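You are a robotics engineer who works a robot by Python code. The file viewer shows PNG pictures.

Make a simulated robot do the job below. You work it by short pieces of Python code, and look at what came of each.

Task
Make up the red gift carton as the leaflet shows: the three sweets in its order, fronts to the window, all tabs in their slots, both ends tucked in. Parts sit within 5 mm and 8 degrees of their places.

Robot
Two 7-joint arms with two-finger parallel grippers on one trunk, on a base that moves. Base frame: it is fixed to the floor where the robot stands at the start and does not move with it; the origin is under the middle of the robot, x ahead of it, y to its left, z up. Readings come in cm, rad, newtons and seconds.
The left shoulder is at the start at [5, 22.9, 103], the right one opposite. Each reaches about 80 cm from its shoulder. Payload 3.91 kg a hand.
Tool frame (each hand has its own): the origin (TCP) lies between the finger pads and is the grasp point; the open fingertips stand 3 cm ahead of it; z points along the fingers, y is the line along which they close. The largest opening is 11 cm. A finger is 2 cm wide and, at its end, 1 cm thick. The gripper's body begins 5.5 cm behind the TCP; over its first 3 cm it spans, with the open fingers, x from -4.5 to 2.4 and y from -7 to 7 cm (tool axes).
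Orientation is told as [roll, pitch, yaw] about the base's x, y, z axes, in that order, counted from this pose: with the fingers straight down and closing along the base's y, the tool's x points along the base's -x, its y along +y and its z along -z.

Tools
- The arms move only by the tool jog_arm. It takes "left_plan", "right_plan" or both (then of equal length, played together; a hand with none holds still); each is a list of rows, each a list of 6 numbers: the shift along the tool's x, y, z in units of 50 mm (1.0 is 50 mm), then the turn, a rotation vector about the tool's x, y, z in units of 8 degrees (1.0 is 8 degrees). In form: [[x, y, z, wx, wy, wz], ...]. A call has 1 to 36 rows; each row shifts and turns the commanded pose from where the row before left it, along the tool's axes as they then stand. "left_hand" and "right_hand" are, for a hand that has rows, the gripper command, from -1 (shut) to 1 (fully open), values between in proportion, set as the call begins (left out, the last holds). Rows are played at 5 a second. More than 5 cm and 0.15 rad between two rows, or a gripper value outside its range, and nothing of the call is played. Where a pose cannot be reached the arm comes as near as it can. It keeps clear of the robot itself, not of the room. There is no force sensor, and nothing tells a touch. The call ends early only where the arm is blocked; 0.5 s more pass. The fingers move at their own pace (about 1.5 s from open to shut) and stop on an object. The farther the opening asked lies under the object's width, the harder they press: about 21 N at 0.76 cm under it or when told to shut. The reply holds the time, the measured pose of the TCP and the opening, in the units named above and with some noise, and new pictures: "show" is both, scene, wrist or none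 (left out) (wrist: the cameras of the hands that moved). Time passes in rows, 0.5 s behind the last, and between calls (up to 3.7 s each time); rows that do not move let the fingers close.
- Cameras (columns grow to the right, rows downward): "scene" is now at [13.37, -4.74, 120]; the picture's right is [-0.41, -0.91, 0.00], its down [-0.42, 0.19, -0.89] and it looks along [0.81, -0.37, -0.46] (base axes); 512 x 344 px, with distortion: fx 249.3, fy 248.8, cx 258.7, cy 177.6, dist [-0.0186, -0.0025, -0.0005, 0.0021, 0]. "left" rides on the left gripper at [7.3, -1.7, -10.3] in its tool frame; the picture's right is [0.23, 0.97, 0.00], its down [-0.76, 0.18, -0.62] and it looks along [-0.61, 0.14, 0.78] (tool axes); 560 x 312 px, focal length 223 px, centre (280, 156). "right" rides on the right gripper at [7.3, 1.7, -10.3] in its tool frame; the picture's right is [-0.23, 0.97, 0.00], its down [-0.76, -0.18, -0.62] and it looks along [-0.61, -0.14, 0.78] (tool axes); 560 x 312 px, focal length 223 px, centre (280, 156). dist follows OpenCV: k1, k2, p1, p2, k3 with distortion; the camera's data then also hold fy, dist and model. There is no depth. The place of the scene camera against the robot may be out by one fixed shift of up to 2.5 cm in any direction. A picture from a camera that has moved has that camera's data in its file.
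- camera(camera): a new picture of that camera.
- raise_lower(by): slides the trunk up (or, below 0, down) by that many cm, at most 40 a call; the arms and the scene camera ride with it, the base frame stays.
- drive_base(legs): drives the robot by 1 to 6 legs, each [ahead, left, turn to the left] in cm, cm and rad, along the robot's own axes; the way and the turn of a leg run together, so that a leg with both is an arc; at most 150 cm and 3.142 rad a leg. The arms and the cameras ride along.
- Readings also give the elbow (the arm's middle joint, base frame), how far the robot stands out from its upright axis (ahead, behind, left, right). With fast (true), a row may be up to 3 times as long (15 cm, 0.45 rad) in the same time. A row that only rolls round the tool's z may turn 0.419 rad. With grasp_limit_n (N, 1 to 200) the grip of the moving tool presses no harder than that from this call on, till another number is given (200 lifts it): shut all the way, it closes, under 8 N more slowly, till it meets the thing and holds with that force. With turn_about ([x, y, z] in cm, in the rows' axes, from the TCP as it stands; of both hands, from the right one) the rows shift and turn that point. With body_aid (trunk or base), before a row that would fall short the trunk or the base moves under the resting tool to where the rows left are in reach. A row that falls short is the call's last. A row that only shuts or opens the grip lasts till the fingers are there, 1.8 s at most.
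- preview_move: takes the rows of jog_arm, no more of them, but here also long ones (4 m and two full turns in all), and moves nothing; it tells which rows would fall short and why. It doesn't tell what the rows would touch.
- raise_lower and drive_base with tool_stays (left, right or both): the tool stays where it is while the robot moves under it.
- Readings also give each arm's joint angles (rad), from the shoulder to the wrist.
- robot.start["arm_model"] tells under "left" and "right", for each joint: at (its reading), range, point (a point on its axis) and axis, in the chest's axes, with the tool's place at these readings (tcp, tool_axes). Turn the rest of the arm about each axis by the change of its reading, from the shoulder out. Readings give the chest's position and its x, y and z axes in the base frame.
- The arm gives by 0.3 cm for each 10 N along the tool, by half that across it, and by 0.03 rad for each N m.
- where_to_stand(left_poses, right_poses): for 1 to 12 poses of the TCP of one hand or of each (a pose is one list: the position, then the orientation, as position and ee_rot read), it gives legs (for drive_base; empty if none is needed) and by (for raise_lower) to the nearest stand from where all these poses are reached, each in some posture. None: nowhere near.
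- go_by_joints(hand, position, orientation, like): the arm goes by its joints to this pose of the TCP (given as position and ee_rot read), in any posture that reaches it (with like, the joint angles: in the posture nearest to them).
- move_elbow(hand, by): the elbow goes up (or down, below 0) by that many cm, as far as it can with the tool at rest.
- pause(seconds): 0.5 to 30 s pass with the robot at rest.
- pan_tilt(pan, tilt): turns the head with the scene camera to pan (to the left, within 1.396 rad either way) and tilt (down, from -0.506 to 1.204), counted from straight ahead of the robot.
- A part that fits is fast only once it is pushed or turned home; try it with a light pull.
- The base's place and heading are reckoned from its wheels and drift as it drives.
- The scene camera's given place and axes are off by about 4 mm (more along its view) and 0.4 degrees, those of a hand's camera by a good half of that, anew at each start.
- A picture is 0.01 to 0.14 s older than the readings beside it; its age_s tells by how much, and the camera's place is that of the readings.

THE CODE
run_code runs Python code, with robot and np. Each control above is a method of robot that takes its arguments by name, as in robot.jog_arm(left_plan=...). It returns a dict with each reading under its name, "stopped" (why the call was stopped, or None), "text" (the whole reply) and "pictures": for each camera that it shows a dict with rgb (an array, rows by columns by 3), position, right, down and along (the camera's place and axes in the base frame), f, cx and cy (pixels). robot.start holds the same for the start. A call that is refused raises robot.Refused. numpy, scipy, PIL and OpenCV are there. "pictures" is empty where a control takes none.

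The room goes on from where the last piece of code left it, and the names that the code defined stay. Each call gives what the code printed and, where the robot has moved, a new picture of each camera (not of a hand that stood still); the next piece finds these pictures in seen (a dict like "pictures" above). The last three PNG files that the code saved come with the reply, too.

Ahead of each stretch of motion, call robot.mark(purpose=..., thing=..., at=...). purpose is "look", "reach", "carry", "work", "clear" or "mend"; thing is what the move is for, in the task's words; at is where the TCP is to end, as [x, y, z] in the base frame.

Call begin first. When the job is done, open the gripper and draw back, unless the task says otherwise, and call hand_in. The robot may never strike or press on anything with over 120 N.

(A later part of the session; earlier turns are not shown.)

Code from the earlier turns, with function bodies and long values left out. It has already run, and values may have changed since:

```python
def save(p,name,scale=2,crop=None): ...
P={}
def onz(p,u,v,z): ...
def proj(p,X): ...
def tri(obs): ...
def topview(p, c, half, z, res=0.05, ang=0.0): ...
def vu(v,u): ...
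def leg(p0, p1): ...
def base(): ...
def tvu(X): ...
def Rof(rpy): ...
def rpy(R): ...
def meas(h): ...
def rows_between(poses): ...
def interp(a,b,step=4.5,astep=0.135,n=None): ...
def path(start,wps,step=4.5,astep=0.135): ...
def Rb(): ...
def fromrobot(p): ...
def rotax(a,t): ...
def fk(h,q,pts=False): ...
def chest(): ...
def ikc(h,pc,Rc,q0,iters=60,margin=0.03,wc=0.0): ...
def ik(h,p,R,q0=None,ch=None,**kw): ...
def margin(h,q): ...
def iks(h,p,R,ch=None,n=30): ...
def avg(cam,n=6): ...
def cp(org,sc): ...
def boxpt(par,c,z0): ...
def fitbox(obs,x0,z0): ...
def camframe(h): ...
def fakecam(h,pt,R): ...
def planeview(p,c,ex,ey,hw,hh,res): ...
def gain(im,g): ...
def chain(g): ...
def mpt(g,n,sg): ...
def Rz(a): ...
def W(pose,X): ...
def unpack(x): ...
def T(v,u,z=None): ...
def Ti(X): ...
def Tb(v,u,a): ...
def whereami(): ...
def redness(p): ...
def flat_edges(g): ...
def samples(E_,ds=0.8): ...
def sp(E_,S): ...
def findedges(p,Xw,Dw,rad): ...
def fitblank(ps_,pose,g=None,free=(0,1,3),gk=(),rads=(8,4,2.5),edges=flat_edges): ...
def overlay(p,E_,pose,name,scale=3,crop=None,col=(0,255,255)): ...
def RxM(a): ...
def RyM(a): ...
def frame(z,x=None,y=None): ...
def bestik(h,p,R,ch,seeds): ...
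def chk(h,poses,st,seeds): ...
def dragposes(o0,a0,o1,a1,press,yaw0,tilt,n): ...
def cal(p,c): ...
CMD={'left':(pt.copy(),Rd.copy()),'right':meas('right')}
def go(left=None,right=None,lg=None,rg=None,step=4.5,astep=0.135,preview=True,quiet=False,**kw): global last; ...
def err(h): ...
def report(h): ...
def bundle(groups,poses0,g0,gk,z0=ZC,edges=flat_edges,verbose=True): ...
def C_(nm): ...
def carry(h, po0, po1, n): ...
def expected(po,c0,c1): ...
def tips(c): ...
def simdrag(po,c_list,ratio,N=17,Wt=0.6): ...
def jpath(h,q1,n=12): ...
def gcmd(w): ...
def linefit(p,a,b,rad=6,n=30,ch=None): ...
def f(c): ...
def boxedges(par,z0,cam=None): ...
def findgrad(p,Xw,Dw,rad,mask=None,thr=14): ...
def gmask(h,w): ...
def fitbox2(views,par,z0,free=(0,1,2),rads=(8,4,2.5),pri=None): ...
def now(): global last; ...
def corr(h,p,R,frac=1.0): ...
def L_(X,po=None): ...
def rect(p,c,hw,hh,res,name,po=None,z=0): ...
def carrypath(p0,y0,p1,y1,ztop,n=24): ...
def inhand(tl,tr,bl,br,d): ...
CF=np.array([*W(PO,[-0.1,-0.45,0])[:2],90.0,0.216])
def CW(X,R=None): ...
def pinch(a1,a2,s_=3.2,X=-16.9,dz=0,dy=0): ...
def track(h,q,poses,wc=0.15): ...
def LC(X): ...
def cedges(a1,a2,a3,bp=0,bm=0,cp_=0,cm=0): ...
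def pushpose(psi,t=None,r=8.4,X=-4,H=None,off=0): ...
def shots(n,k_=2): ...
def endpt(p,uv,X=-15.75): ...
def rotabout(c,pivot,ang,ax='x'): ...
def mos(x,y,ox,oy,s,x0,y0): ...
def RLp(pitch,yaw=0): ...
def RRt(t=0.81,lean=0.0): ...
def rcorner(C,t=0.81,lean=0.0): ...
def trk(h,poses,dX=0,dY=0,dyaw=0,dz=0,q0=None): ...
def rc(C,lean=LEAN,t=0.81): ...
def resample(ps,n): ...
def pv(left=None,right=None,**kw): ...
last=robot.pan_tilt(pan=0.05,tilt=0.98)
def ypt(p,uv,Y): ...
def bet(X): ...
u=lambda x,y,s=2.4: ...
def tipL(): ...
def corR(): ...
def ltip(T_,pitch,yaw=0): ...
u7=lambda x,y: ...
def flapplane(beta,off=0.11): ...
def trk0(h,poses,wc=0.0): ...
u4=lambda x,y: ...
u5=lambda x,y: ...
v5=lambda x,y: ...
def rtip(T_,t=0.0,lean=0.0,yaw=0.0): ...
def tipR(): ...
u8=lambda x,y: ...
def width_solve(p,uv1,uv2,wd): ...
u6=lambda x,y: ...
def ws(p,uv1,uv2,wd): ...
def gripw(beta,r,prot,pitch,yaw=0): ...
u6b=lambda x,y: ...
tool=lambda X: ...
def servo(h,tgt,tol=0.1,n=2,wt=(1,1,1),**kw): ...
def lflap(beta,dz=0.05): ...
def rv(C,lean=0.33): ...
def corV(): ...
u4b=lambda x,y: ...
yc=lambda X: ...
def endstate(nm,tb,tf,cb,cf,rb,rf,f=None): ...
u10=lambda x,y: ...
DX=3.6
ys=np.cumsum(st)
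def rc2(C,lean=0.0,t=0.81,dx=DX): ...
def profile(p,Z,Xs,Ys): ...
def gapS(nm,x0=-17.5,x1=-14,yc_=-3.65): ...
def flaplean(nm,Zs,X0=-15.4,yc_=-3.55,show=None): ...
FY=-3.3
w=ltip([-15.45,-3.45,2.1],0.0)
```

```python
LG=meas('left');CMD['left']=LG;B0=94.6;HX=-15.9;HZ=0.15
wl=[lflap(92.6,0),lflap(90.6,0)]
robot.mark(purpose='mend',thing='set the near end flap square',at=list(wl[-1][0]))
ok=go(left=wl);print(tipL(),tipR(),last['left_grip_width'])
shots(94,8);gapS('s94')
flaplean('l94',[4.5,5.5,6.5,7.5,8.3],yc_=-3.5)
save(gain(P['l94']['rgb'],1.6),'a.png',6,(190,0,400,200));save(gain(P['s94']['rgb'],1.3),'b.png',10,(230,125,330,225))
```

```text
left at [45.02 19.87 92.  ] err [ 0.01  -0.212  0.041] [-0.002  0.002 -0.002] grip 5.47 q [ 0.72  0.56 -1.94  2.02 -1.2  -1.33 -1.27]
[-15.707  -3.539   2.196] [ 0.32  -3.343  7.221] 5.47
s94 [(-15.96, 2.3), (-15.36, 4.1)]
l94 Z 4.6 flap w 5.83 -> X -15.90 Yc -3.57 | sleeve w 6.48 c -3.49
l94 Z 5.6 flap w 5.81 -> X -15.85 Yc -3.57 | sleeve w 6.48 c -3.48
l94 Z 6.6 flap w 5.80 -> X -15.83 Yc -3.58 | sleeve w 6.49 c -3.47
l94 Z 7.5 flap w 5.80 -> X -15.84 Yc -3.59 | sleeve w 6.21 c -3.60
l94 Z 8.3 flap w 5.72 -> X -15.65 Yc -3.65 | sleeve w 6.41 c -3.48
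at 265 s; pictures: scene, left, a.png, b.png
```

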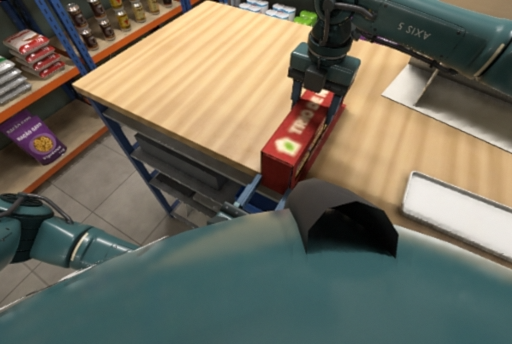

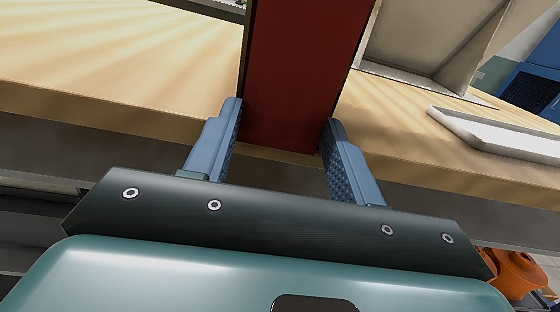

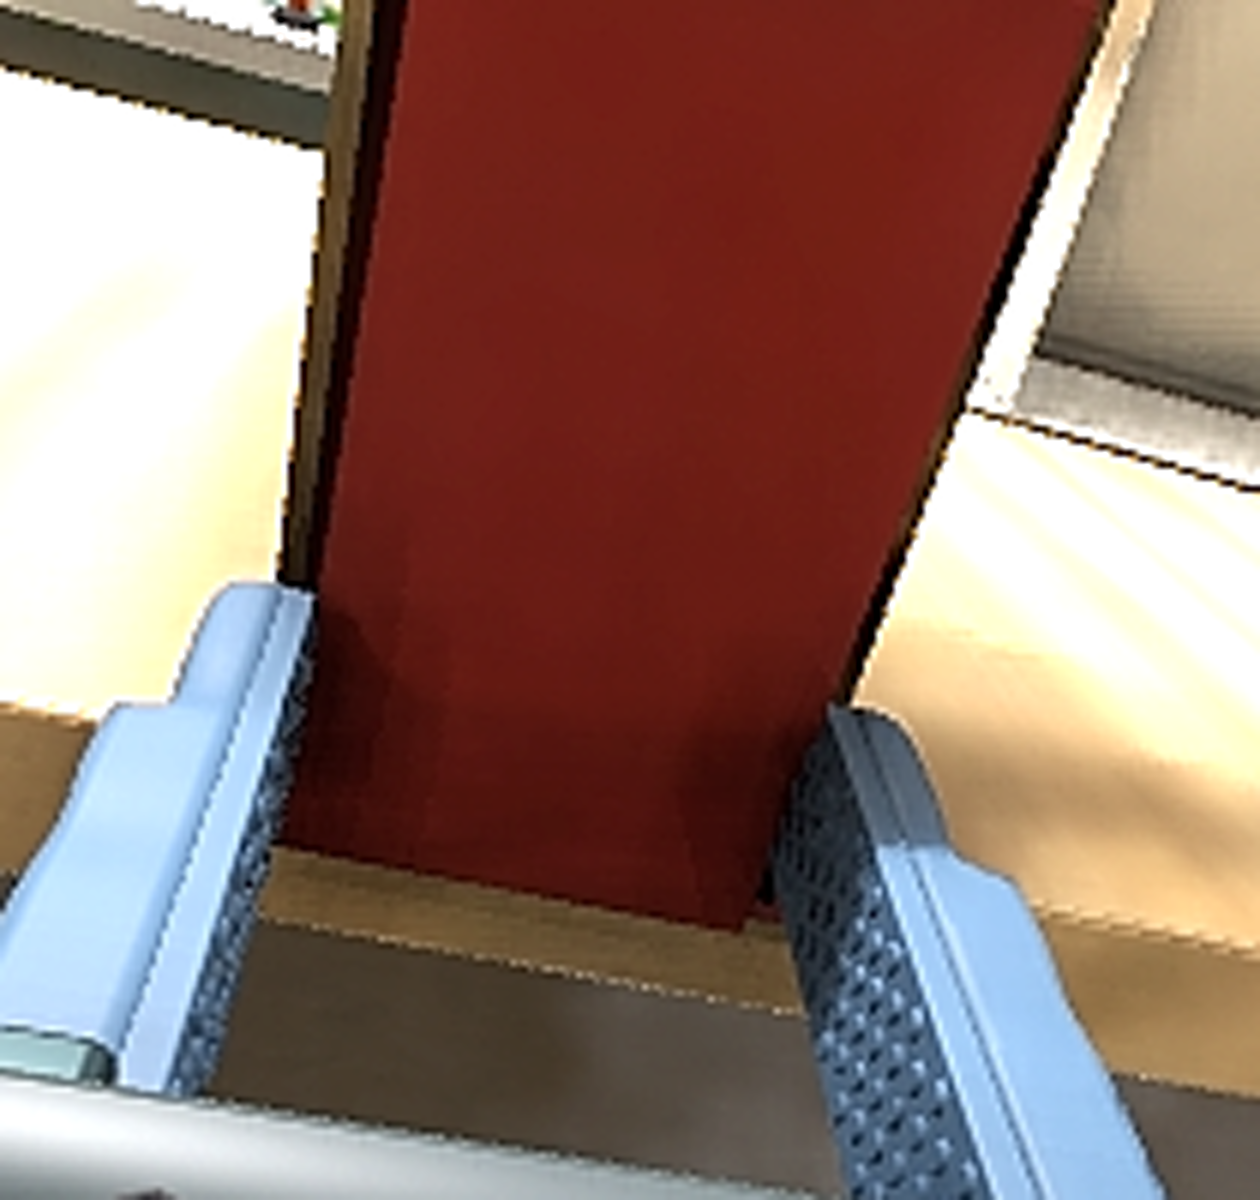

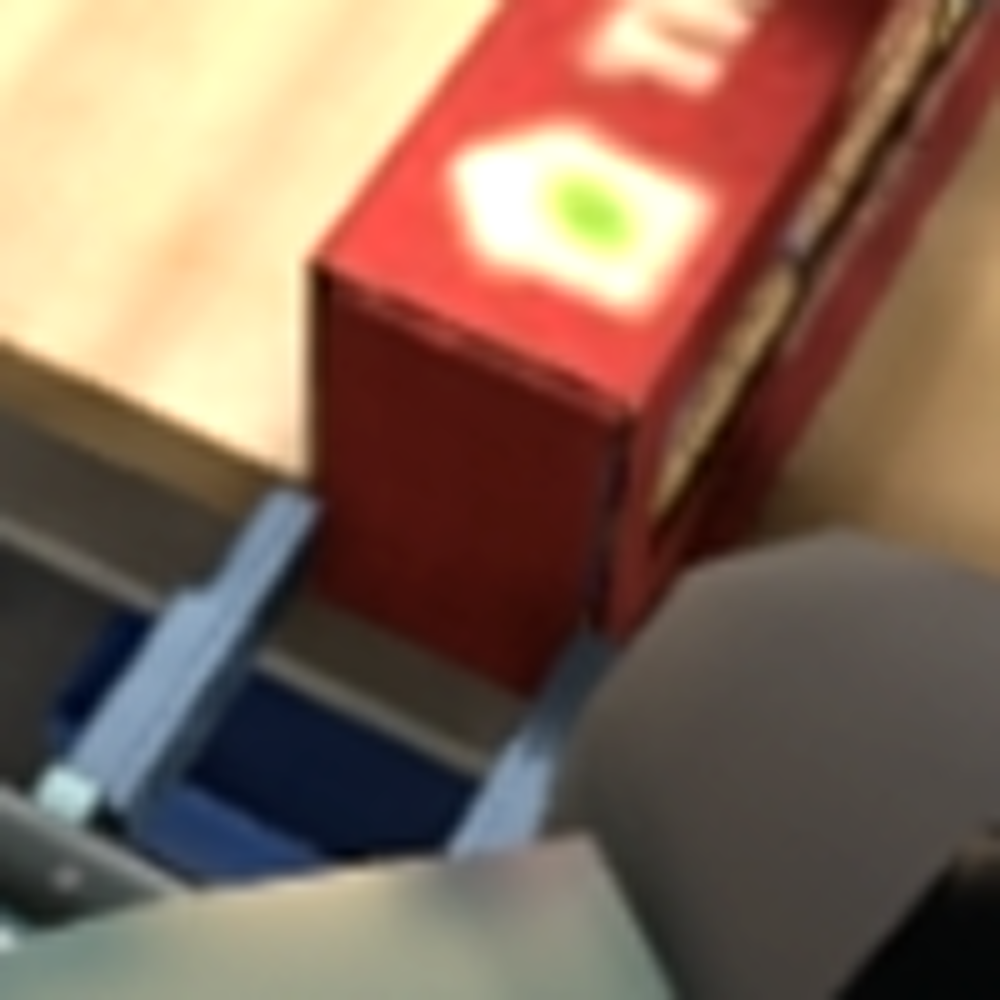

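```python
CMD['left']=meas('left');c0=CMD['left']
lw=[c0,ltip([-17.5,-3.3,3.2],0.0),CW([-22.6,1.5,6.3],RLp(0.07,-0.12)),CW([-25.5+DX,6.5,7.5],RLp(0.1,-0.2))]
robot.mark(purpose='clear',thing='near end flap',at=list(lw[-1][0]))
ok=go(left=lw,lg=gcmd(8.2));print(tipL(),tipR(),last['left_grip_width'])
shots(95,8);gapS('s95')
save(gain(P['l95']['rgb'],1.4),'a.png',7,(290,30,460,180));save(gain(P['s95']['rgb'],1.3),'b.png',10,(230,125,330,225))
```

```text
left at [39.73 29.14 97.55] err [0.084 0.176 0.05 ] [-0.001  0.004  0.003] grip 8.18 q [ 1.02  1.12 -2.    2.34 -1.14 -0.83 -1.09]
[-18.952   6.088   7.25 ] [ 0.313 -3.332  7.211] 8.18
s95 [(-15.98, 2.0), (-15.42, 4.0)]
at 267 s; pictures: scene, left, a.png, b.png
```

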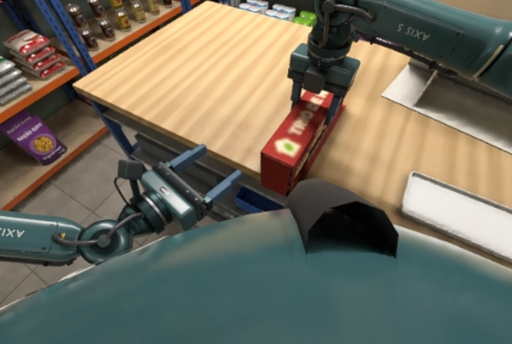

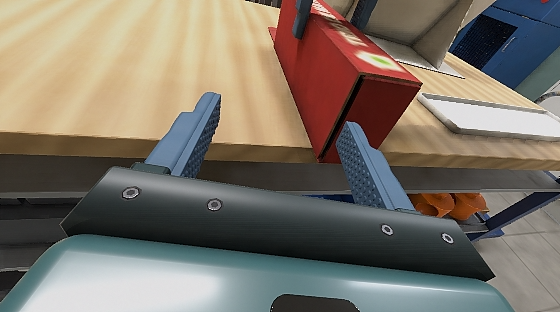

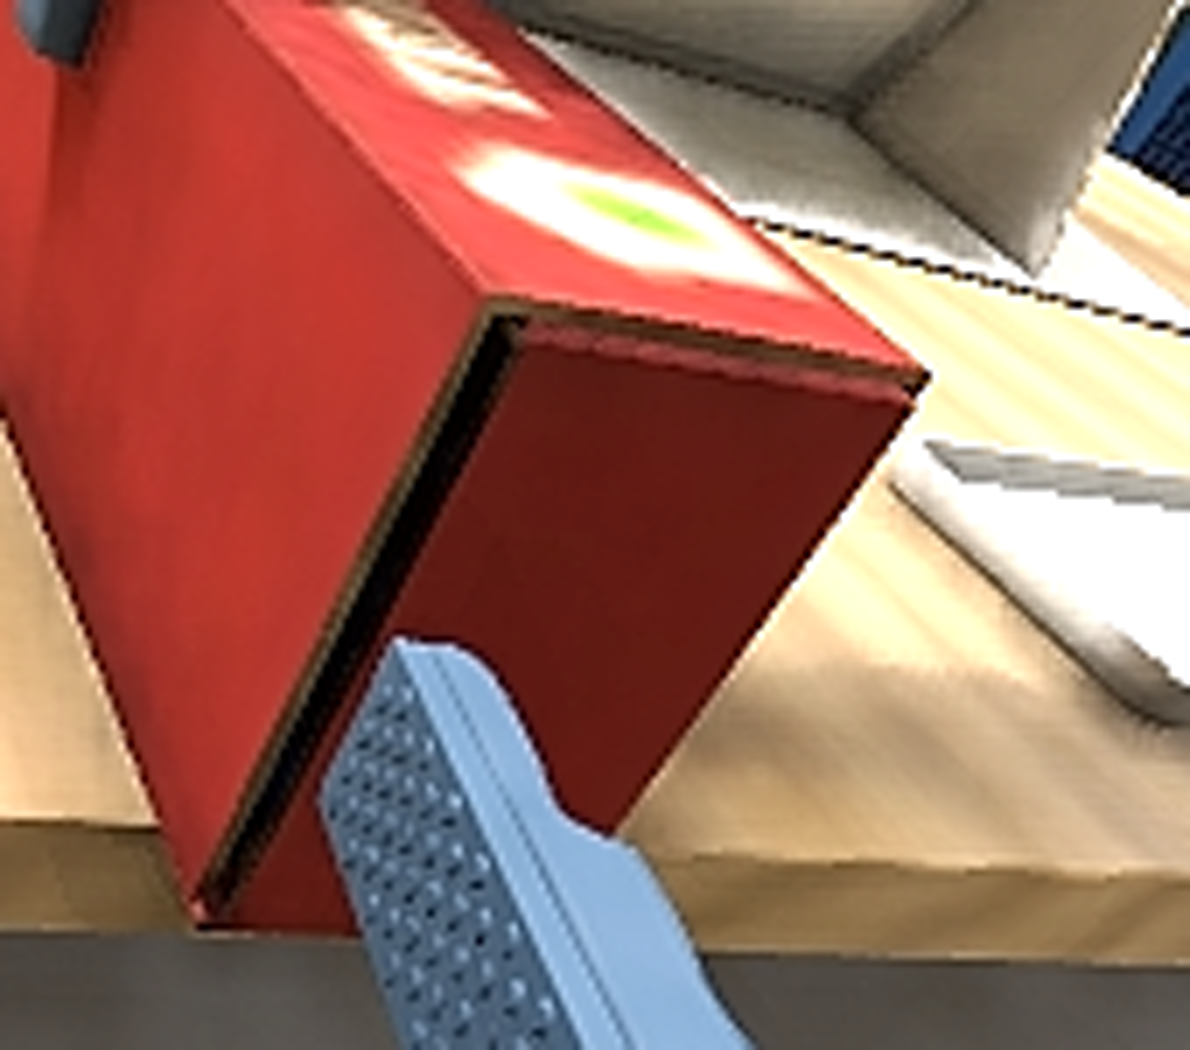

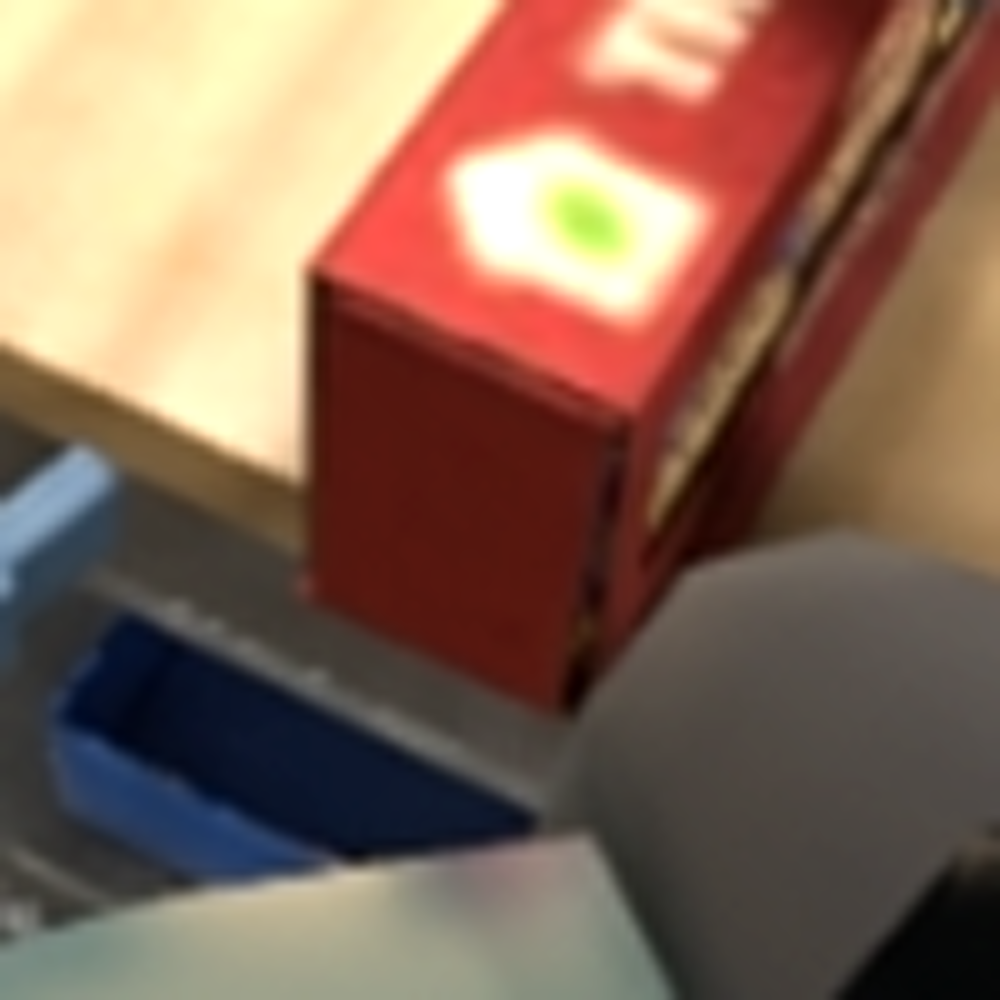

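```python
CMD['right']=meas('right');t0=tipR()
turn=[rtip(t0+[0,0,0.45],0.012)]
for y_ in ys:
    f_=y_/np.pi;turn.append(rtip([t0[0]+(DX-t0[0])*min(1,f_*1.3),t0[1]+(-3.5-t0[1])*f_,t0[2]+1.0],0,0,y_))
robot.mark(purpose='carry',thing='red gift carton',at=list(rtip([DX,-3.5,t0[2]],0,0,np.pi)[0]))
ok=go(right=turn,astep=0.145);print(tipR(),last['right_grip_width'])
shots(96,6)
save(gain(P['l96']['rgb'],1.2),'a.png',4,(230,0,520,220));save(gain(P['s96']['rgb'],1.2),'b.png',6,(220,30,400,230));save(P['r96'],'c.png',2.4)
```

```text
right at [ 66.62  24.63 101.16] err [-0.077 -0.032  0.049] [ 0.003  0.006 -0.01 ] grip 6.46 q [ 1.49  0.36 -1.48  1.3  -1.66  1.6  -1.73]
[ 3.504 -3.503  8.26 ] 6.46
at 273 s; pictures: scene, right, a.png, b.png, c.png
```

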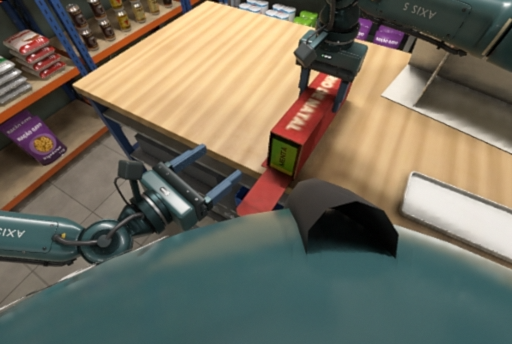

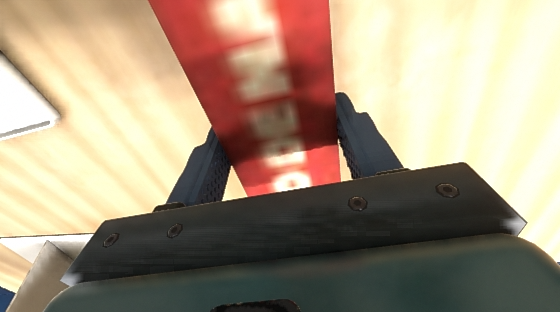

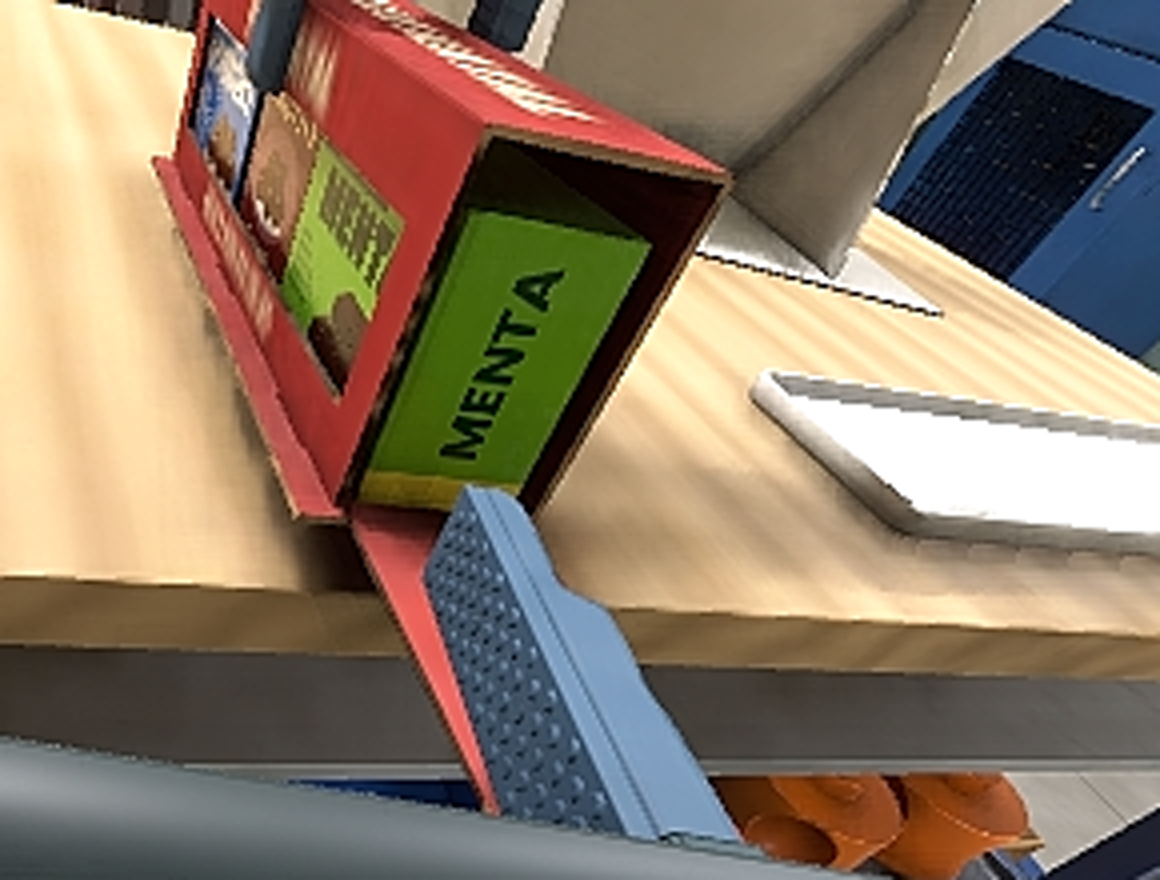

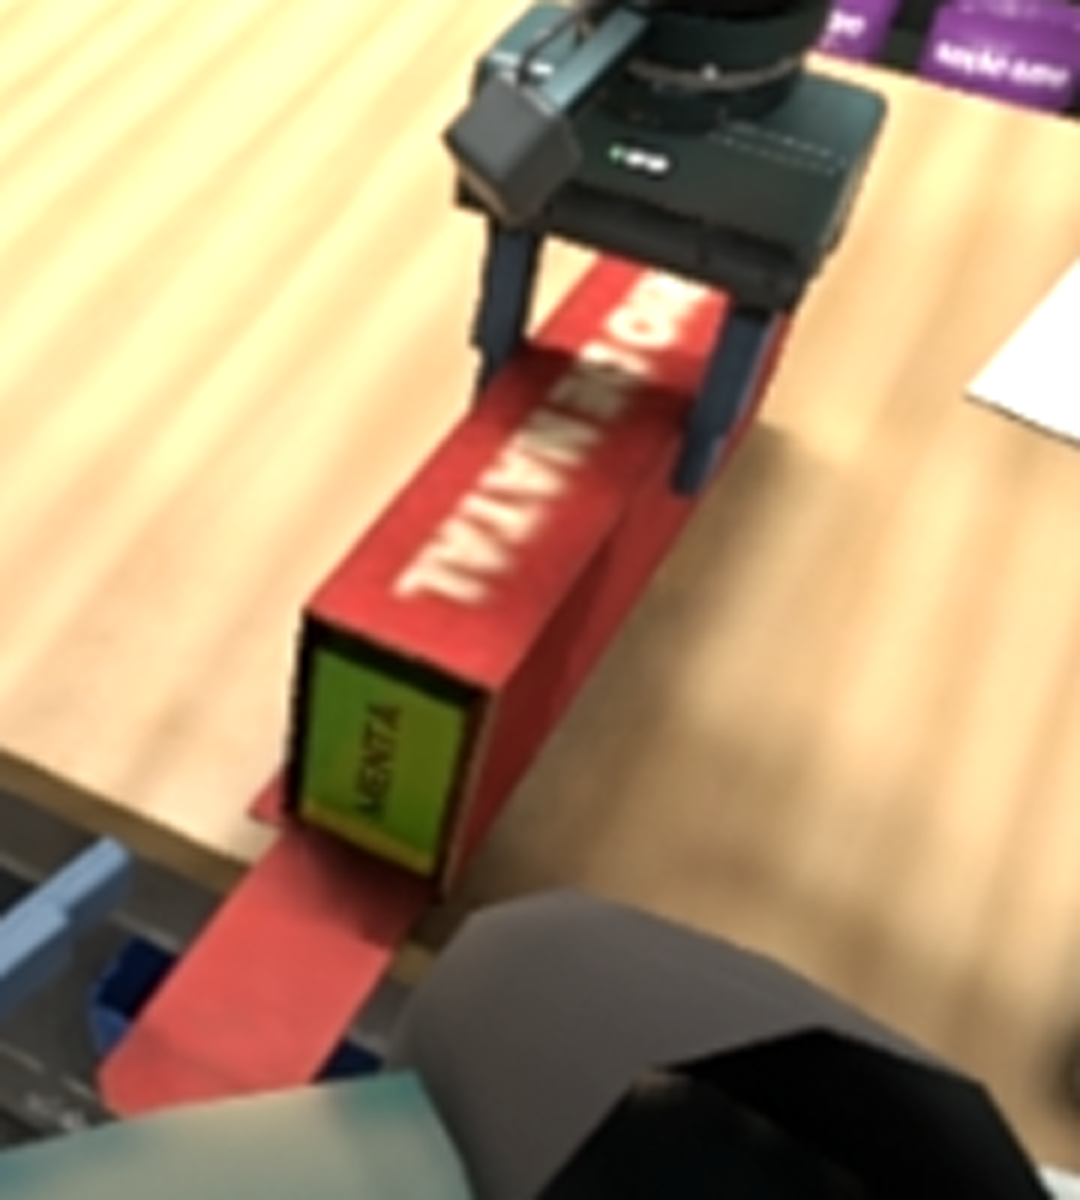

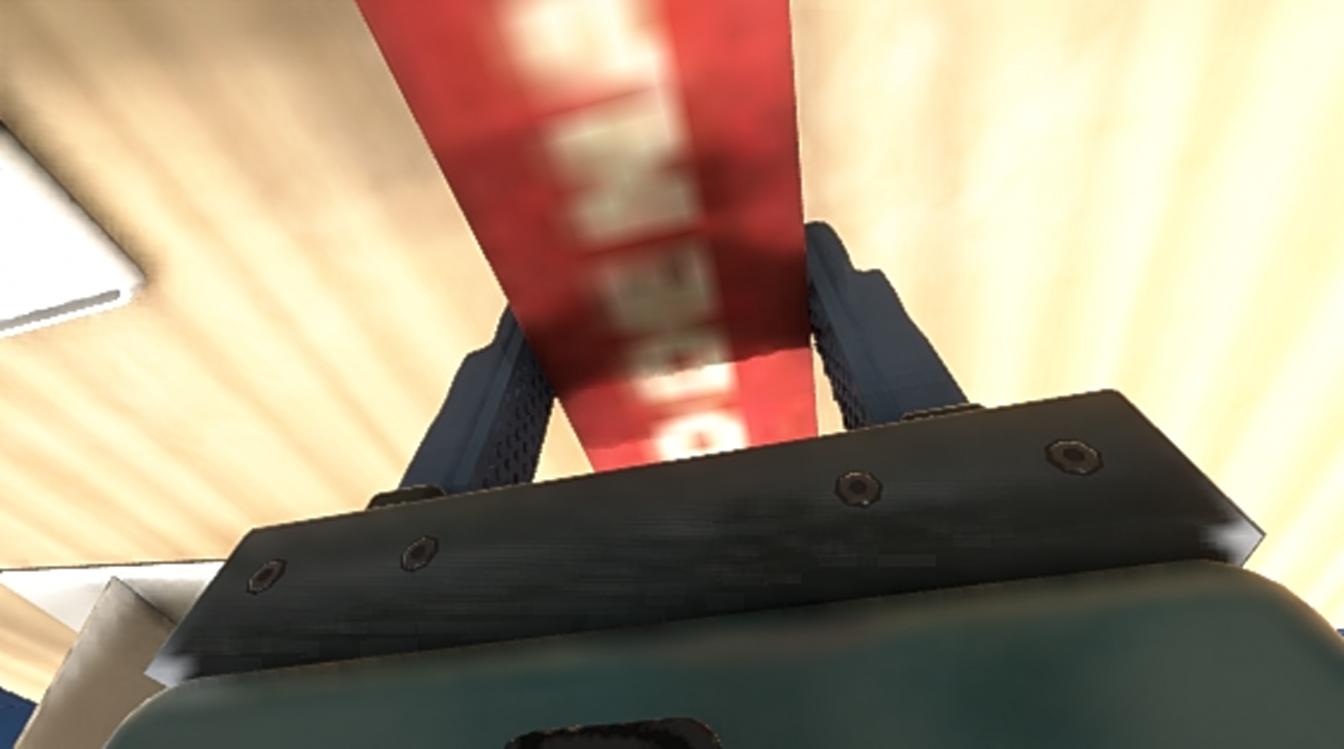

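```python
u4c=lambda x,y:mos(x,y,0,0,4,230,0)
print('top',ws(C_('l96'),u4c(484,125),u4c(733,178),6.4))
CMD['right']=meas('right')
dn=[rtip([DX,-3.5,7.7],0.005,0,np.pi+0.004),rtip([DX,-3.5,7.1],0.01,0,np.pi+0.004)]
robot.mark(purpose='carry',thing='red gift carton',at=list(dn[-1][0]))
ok=go(right=dn);print(tipR(),last['right_grip_width'])
shots(97,6)
save(gain(P['l97']['rgb'],1.2),'a.png',6,(260,0,440,200));save(P['r97'],'c.png',2.4)
```

```text
top (array([-11.93,  -0.15,  11.96]), array([-11.92,  -6.55,  12.01]))
right at [ 66.79  24.71 100.18] err [0.1  0.02 0.18] [ 0.012 -0.015  0.004] grip 6.47 q [ 1.48  0.35 -1.5   1.3  -1.68  1.58 -1.74]
[ 3.751 -3.478  7.28 ] 6.47
at 273 s; pictures: scene, right, a.png, c.png
```

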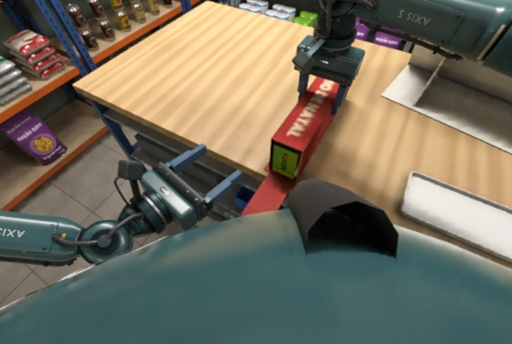

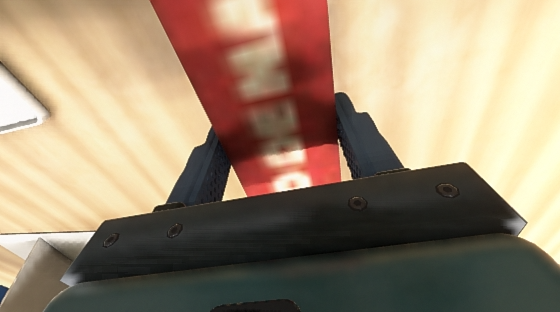

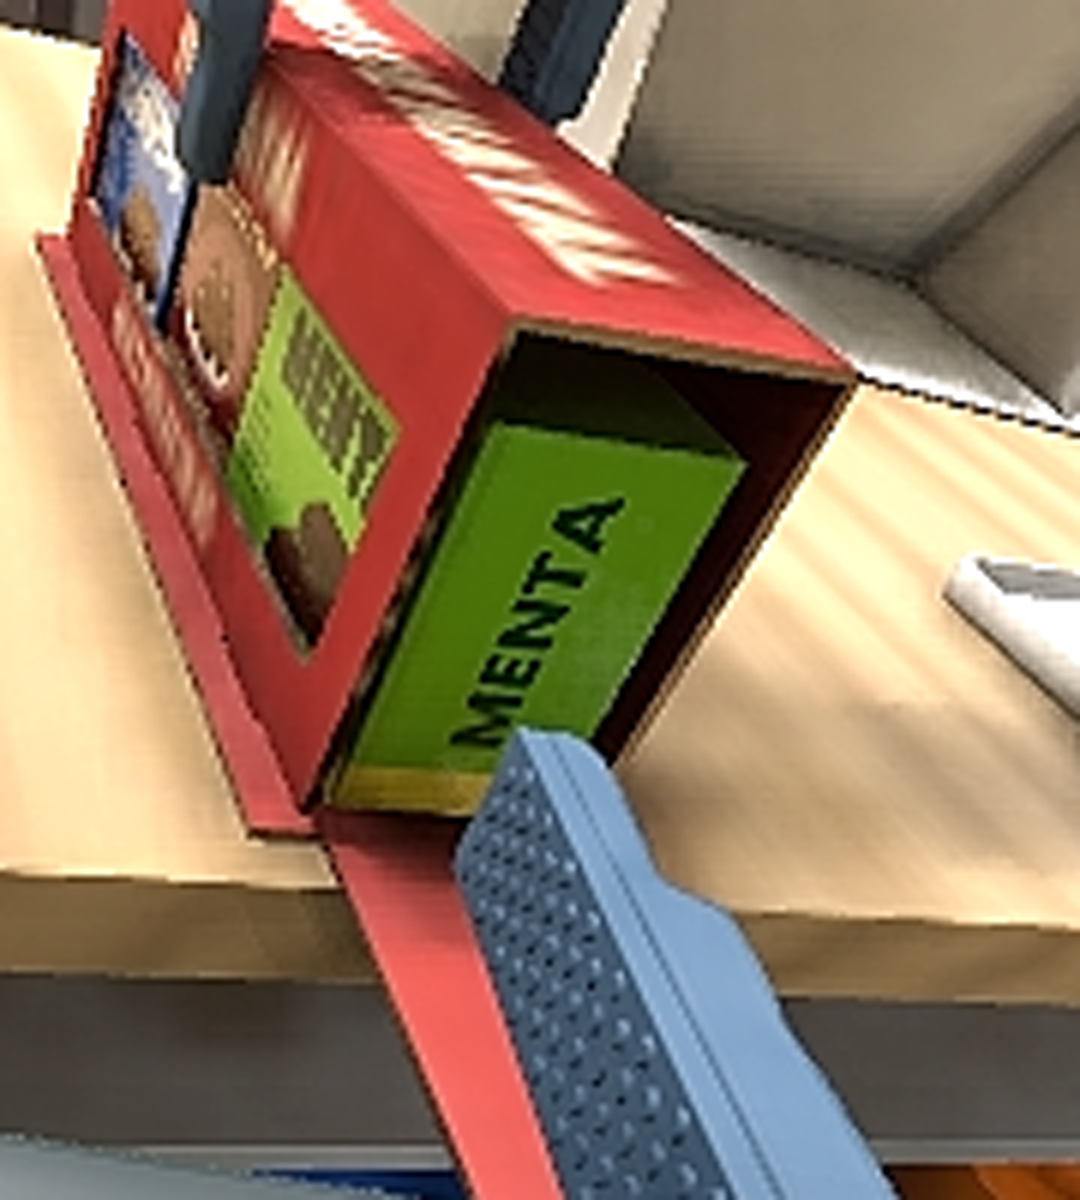

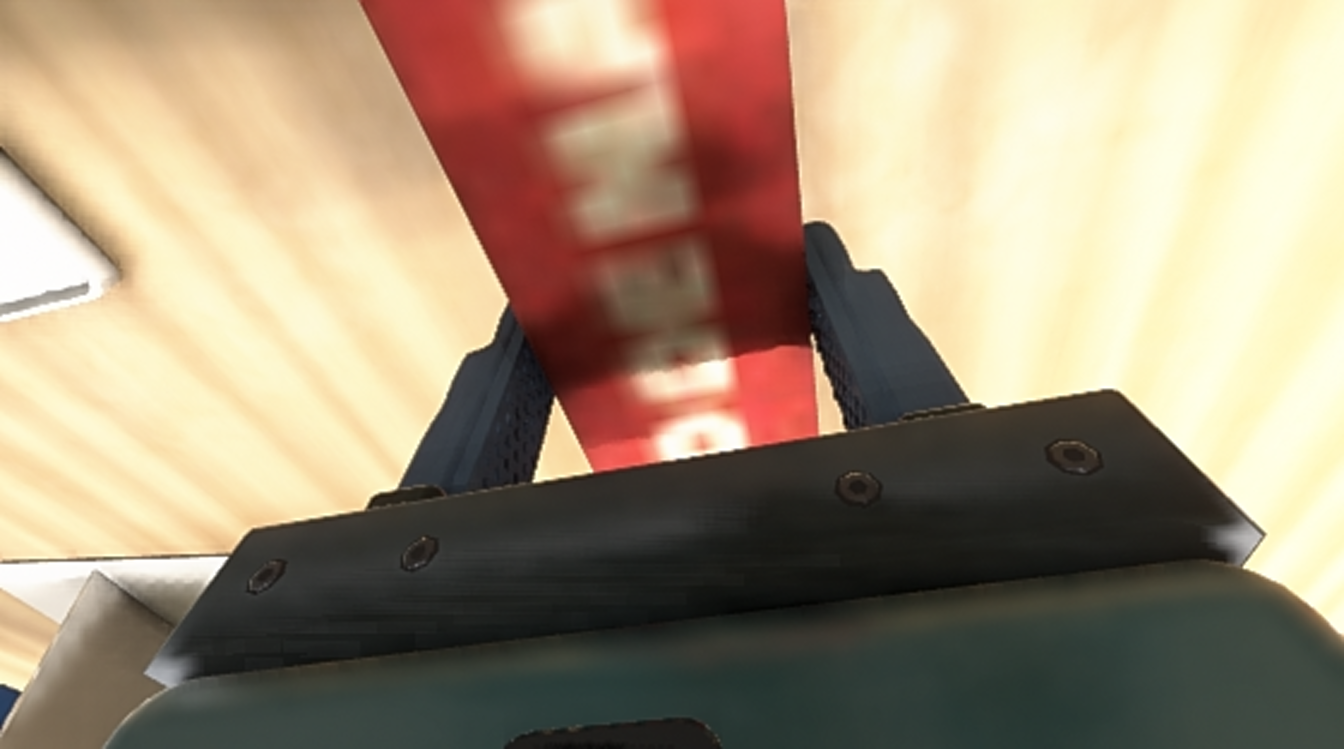

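```python
u6c=lambda x,y:mos(x,y,0,0,6,260,0)
tp=ws(C_('l97'),u6c(507,315),u6c(860,374),6.4);print('top',tp)
if tp[0][2]<10.6:
    CMD['right']=meas('right')
    up=[(CMD['right'][0]+[0,0,-0.1],CMD['right'][1]),rtip([DX,-3.5,8.6],0,0,np.pi),rtip([DX-1.5,-3.9,11.9],0.05,0,np.pi)]
    robot.mark(purpose='clear',thing='red gift carton',at=list(up[-1][0]))
    ok=go(right=up,rg=gcmd(8.0),grasp_limit_n=200);print(tipR(),last['right_grip_width'])
    shots(98,6)
    save(gain(P['l98']['rgb'],1.2),'a.png',6,(260,0,440,200));save(P['r98'],'c.png',2.4);save(gain(P['s98']['rgb'],1.2),'b.png',8,(225,110,345,230))
```

```text
top (array([-11.71,  -0.49,  10.21]), array([-11.67,  -6.88,  10.32]))
right at [ 65.25  24.03 104.73] err [-0.036 -0.061 -0.066] [-0.006  0.007 -0.001] grip 7.96 q [ 1.55  0.34 -1.48  1.32 -1.61  1.71 -1.69]
[ 2.028 -3.964 11.834] 7.96
at 275 s; pictures: scene, right, a.png, c.png, b.png
```

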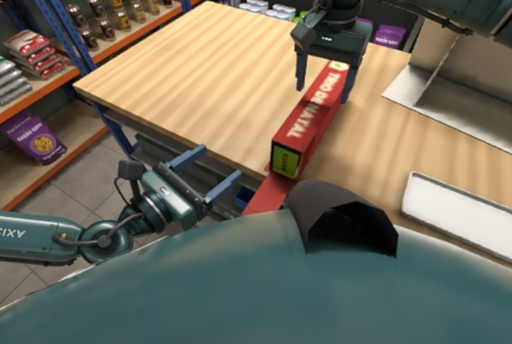

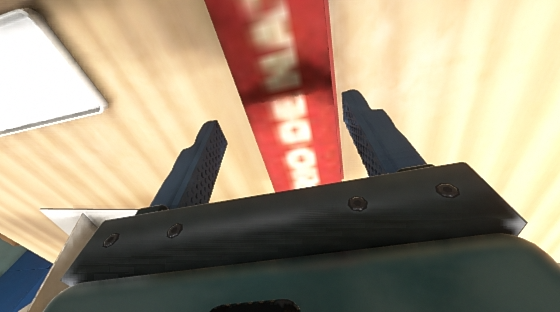

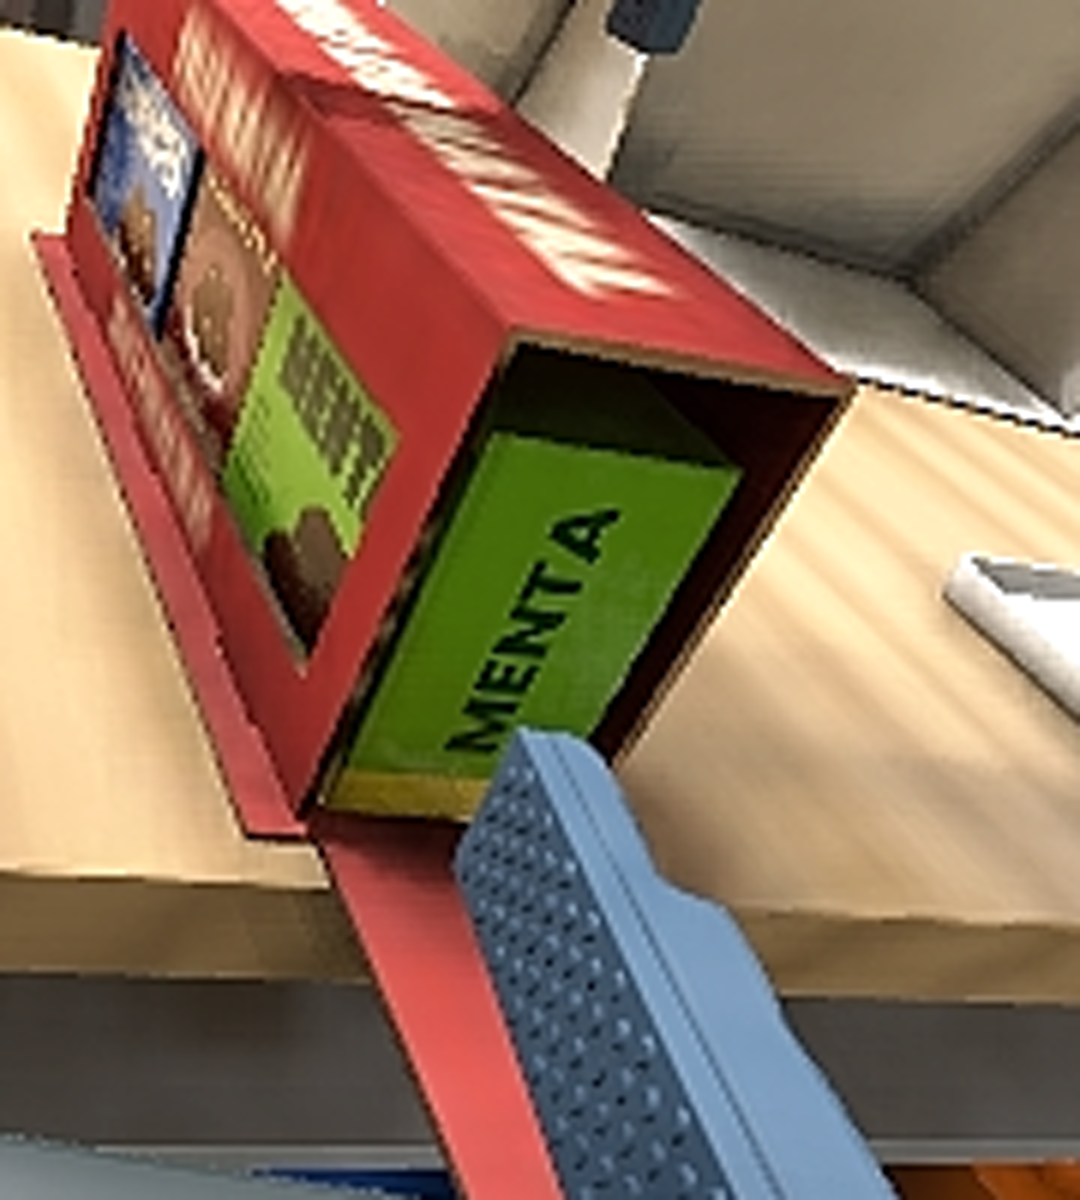

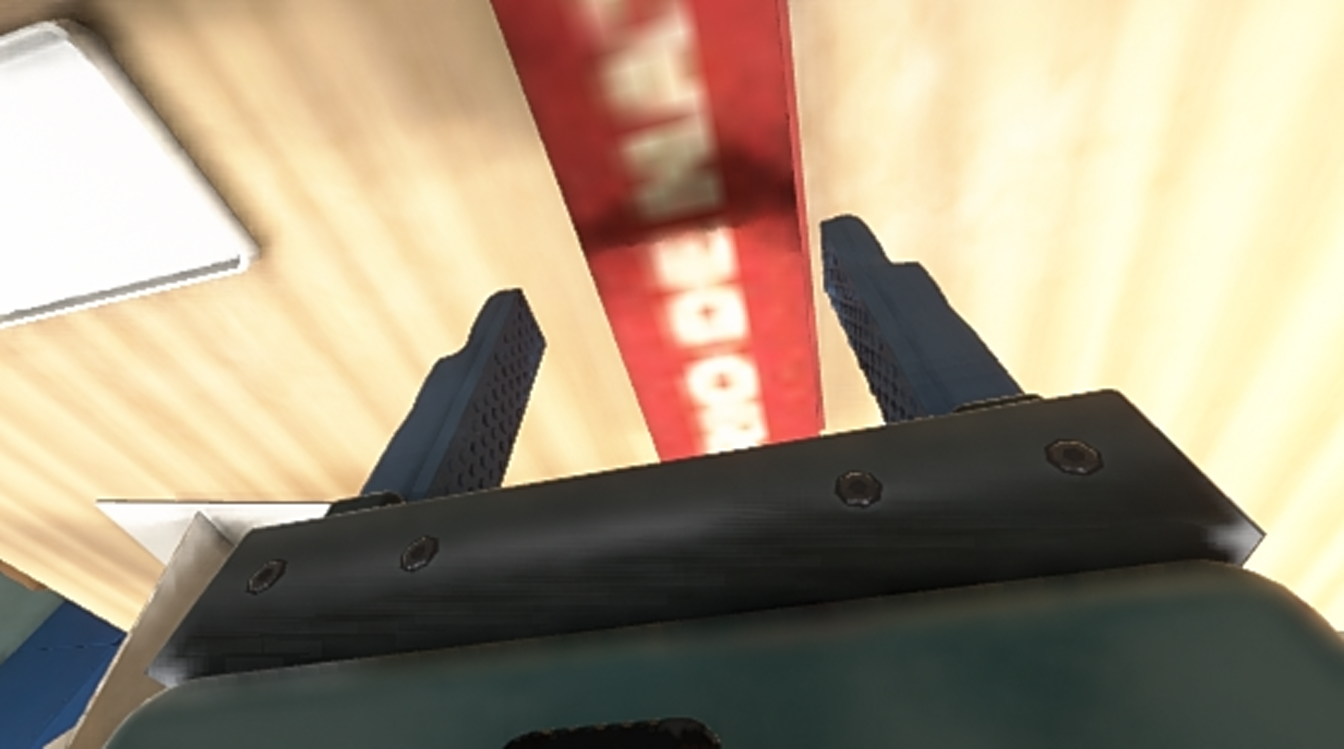

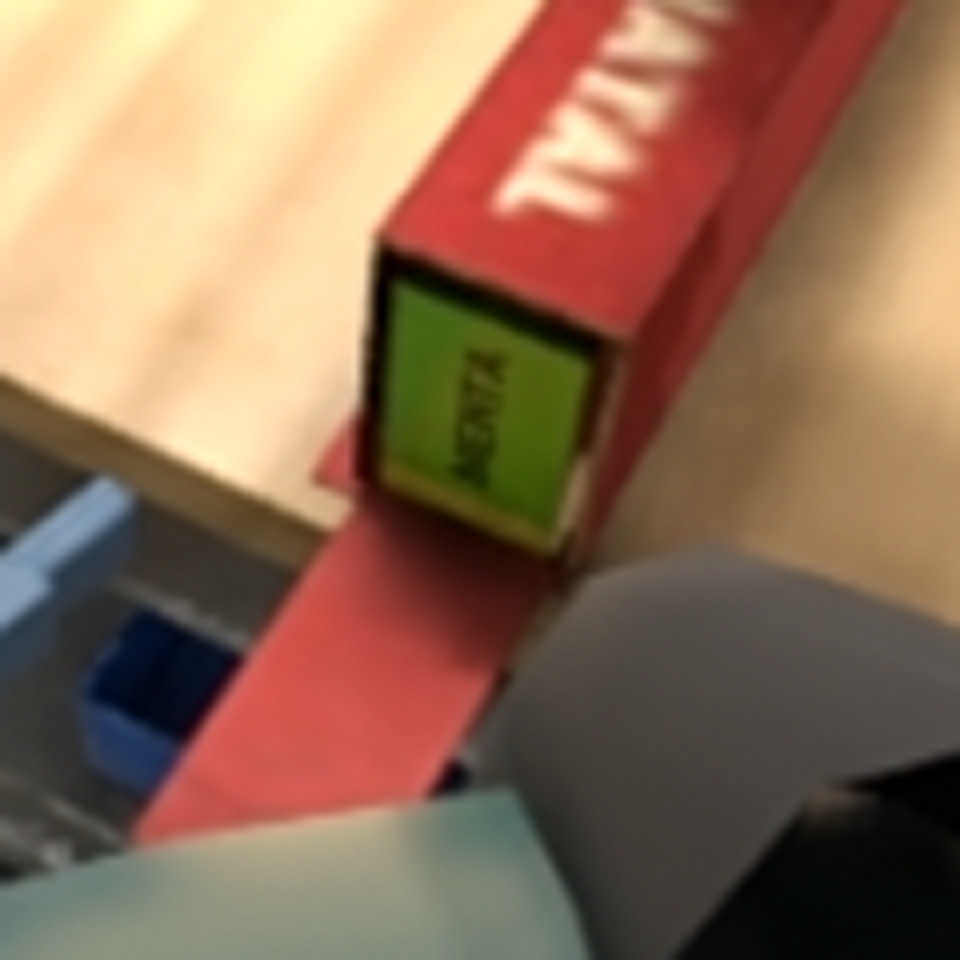

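```python
b=C_('l98');r=C_('r98')
print('top',ws(b,u6c(507,323),u6c(858,380),6.4),[LC(onz(b,*u6c(*q),100.05)).round(2) for q in[(507,323),(858,380)]])
for nm,uv in [('lip near',(243,833)),('lip far',(30,232)),('flap edge root',(320,843)),('flap edge',(463,1195)),('panel foot',(297,818)),('sweet foot',(322,810))]: print(nm,LC(onz(b,*u6c(*uv),90.22)))
print('sweet top',ws(b,u6c(493,430),u6c(742,468),5.0),[LC(onz(b,*u6c(*q),98.22)).round(2) for q in[(493,430),(742,468)]])
print([LC(onz(r,*u(*uv),100.05)).round(2) for uv in[(490,0),(660,462),(775,0),(818,430)]])
s=C_('s98');print([LC(onz(s,*mos(*q,0,0,8,225,110),100.05)).round(2) for q in[(380,235),(628,338)]],LC(onz(s,*mos(315,478,0,0,8,225,110),90.2)))
```

```text
top (array([-11.67,  -0.58,  10.08]), array([-11.63,  -6.97,  10.21])) [array([-11.56,  -0.64,  10.05]), array([-11.1 ,  -7.46,  10.05])]
lip near [-12.037   0.668   0.22 ]
lip far [20.357  0.844  0.22 ]
flap edge root [-12.191  -0.915   0.22 ]
flap edge [-20.369  -0.937   0.22 ]
panel foot [-11.469  -0.626   0.22 ]
sweet foot [-11.161  -1.262   0.22 ]
sweet top (array([-10.51,  -1.77,   8.04]), array([-10.49,  -6.77,   8.08])) [array([-10.96,  -1.51,   8.22]), array([-10.84,  -6.48,   8.22])]
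[array([-5.43, -6.66, 10.05]), array([10.4 , -6.56, 10.05]), array([-3.98, -0.33, 10.05]), array([ 9.68, -0.23, 10.05])]
[array([-11.81,  -0.93,  10.05]), array([-11.79,  -7.11,  10.05])] [-12.255   0.328   0.2  ]
at 275 s; pictures: none, as the robot has not moved
```

```python
CF_old=np.array(CF,float).copy()
hinge=CW([-11.55-0.4,-3.56,0]);yawn=CF[3]+0.005
CF=np.r_[hinge-Rz(yawn)@np.array([-16.2,-3.5,0]),yawn];RC=Rz(CF[3]);Xax=RC@np.array([1.,0,0]);Yax=RC@np.array([0,1.,0])
print(CF,tipR(),tipL())
def rc3(C,lean=0.0,t=0.81): return rc2(C,lean,t,0)
CMD['right']=meas('right')
down=[rc3([-9,-8,12.3],0,0.25),rc3([-17.5,-10.5,9],0,0.55),rc3([-22.3,-9.9,2],0,0.78),rc3([-24.3,-9.2,-2.6]),rc3([-24.6,-7.2,-3.9]),rc3([-24.6,-5.6,-4.3])]
lift=[rc3([-24.6,-5.6,-2.2]),rc3([-24.5,-5.6,0],0.05),rc3([-23.3,-5.3,3.7],0.15,0.75),rc3([-21.9,-4.7,7.3],0.25,0.62),rc3([-20.85,-4.0,10.3],0.33,0.5)]
pv(right=down+lift);trk0('right',down+lift,0.0)
```

```text
[66.56  28.237 90.     0.221] [-2.224 -3.974 11.834] [-23.166   6.167   7.251]
19 every row is in reach
   [-10.   -8.2  15.2] [ 1.46  0.68 -1.37  1.93 -1.64  1.48 -1.43] e 0.00 elb [ -7.8 -42.6  29.2] wr [-10.  -12.9  33.6]
   [-18.5 -11.2  12. ] [ 1.25  0.91 -1.37  2.38 -1.94  1.15 -1.2 ] e 0.00 elb [-10.3 -49.9  25.5] wr [-18.5 -21.1  28.2]
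   [-23.3 -11.2   4.8] [ 0.9   0.97 -1.49  2.46 -2.53  0.84 -1.06] e 0.00 elb [-13.9 -53.1  19.8] wr [-23.3 -24.6  18.3]
   [-25.3 -10.6   0.1] [ 0.74  0.91 -1.54  2.38 -2.77  0.78 -1.01] e 0.00 elb [-15.5 -52.6  16.5] wr [-25.3 -24.4  13.2]
   [-25.6  -8.6  -1.2] [ 0.72  0.83 -1.54  2.31 -2.79  0.8  -1.  ] e 0.03 elb [-15.4 -50.5  14.8] wr [-25.6 -22.4  11.9]
   [-25.6  -7.   -1.6] [ 0.73  0.77 -1.54  2.27 -2.79  0.81 -1.  ] e 0.00 elb [-15.2 -48.9  14. ] wr [-25.6 -20.8  11.5]
   [-25.6  -7.    0.5] [ 0.77  0.77 -1.52  2.32 -2.74  0.86 -1.  ] e 0.00 elb [-14.6 -48.7  14.8] wr [-25.6 -20.8  13.6]
   [-25.4  -7.    2.8] [ 0.83  0.79 -1.49  2.35 -2.62  0.86 -0.99] e 0.00 elb [-13.7 -48.8  16.1] wr [-24.7 -20.8  15.9]
   [-23.9  -6.5   6.6] [ 1.    0.79 -1.45  2.35 -2.27  0.9  -1.04] e 0.00 elb [-11.6 -47.7  19.3] wr [-21.8 -19.5  20.4]
   [-22.1  -5.6  10.4] [ 1.18  0.74 -1.39  2.24 -1.87  1.02 -1.12] e 0.00 elb [ -9.5 -45.2  22.7] wr [-18.3 -16.6  25.4]
   [-20.8  -4.5  13.5] [ 1.29  0.66 -1.34  2.11 -1.6   1.15 -1.2 ] e 0.00 elb [ -8.4 -42.5  24.9] wr [-15.4 -13.6  29.3]
at 275 s; pictures: scene
```

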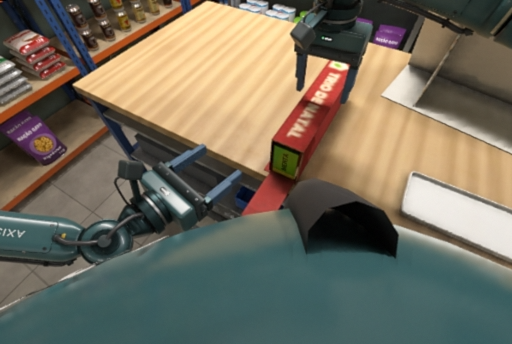

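```python
robot.mark(purpose='reach',thing='second end flap',at=list(down[3][0]))
ok=go(right=down[:4],rg=-1)
def corR2(k=1): p,R=meas('right');return LC(p+R@[-1,-k,2.9])
print(corR2(),LC(np.array(last['right_elbow'])),last['right_grip_width'])
shots(99,4);save(P['r99'],'a.png',2.4);save(gain(P['s99']['rgb'],1.1),'b.png',4,(220,20,512,250))
```

```text
right at [44.19 12.37 90.15] err [-0.011  0.032  0.026] [-0.005  0.003  0.005] grip 0.01 q [ 0.74  0.91 -1.53  2.38 -2.75  0.78 -1.03]
[-24.322  -9.172  -2.583] [-15.208 -52.5    16.4  ] 0.01
at 277 s; pictures: scene, right, a.png, b.png
```

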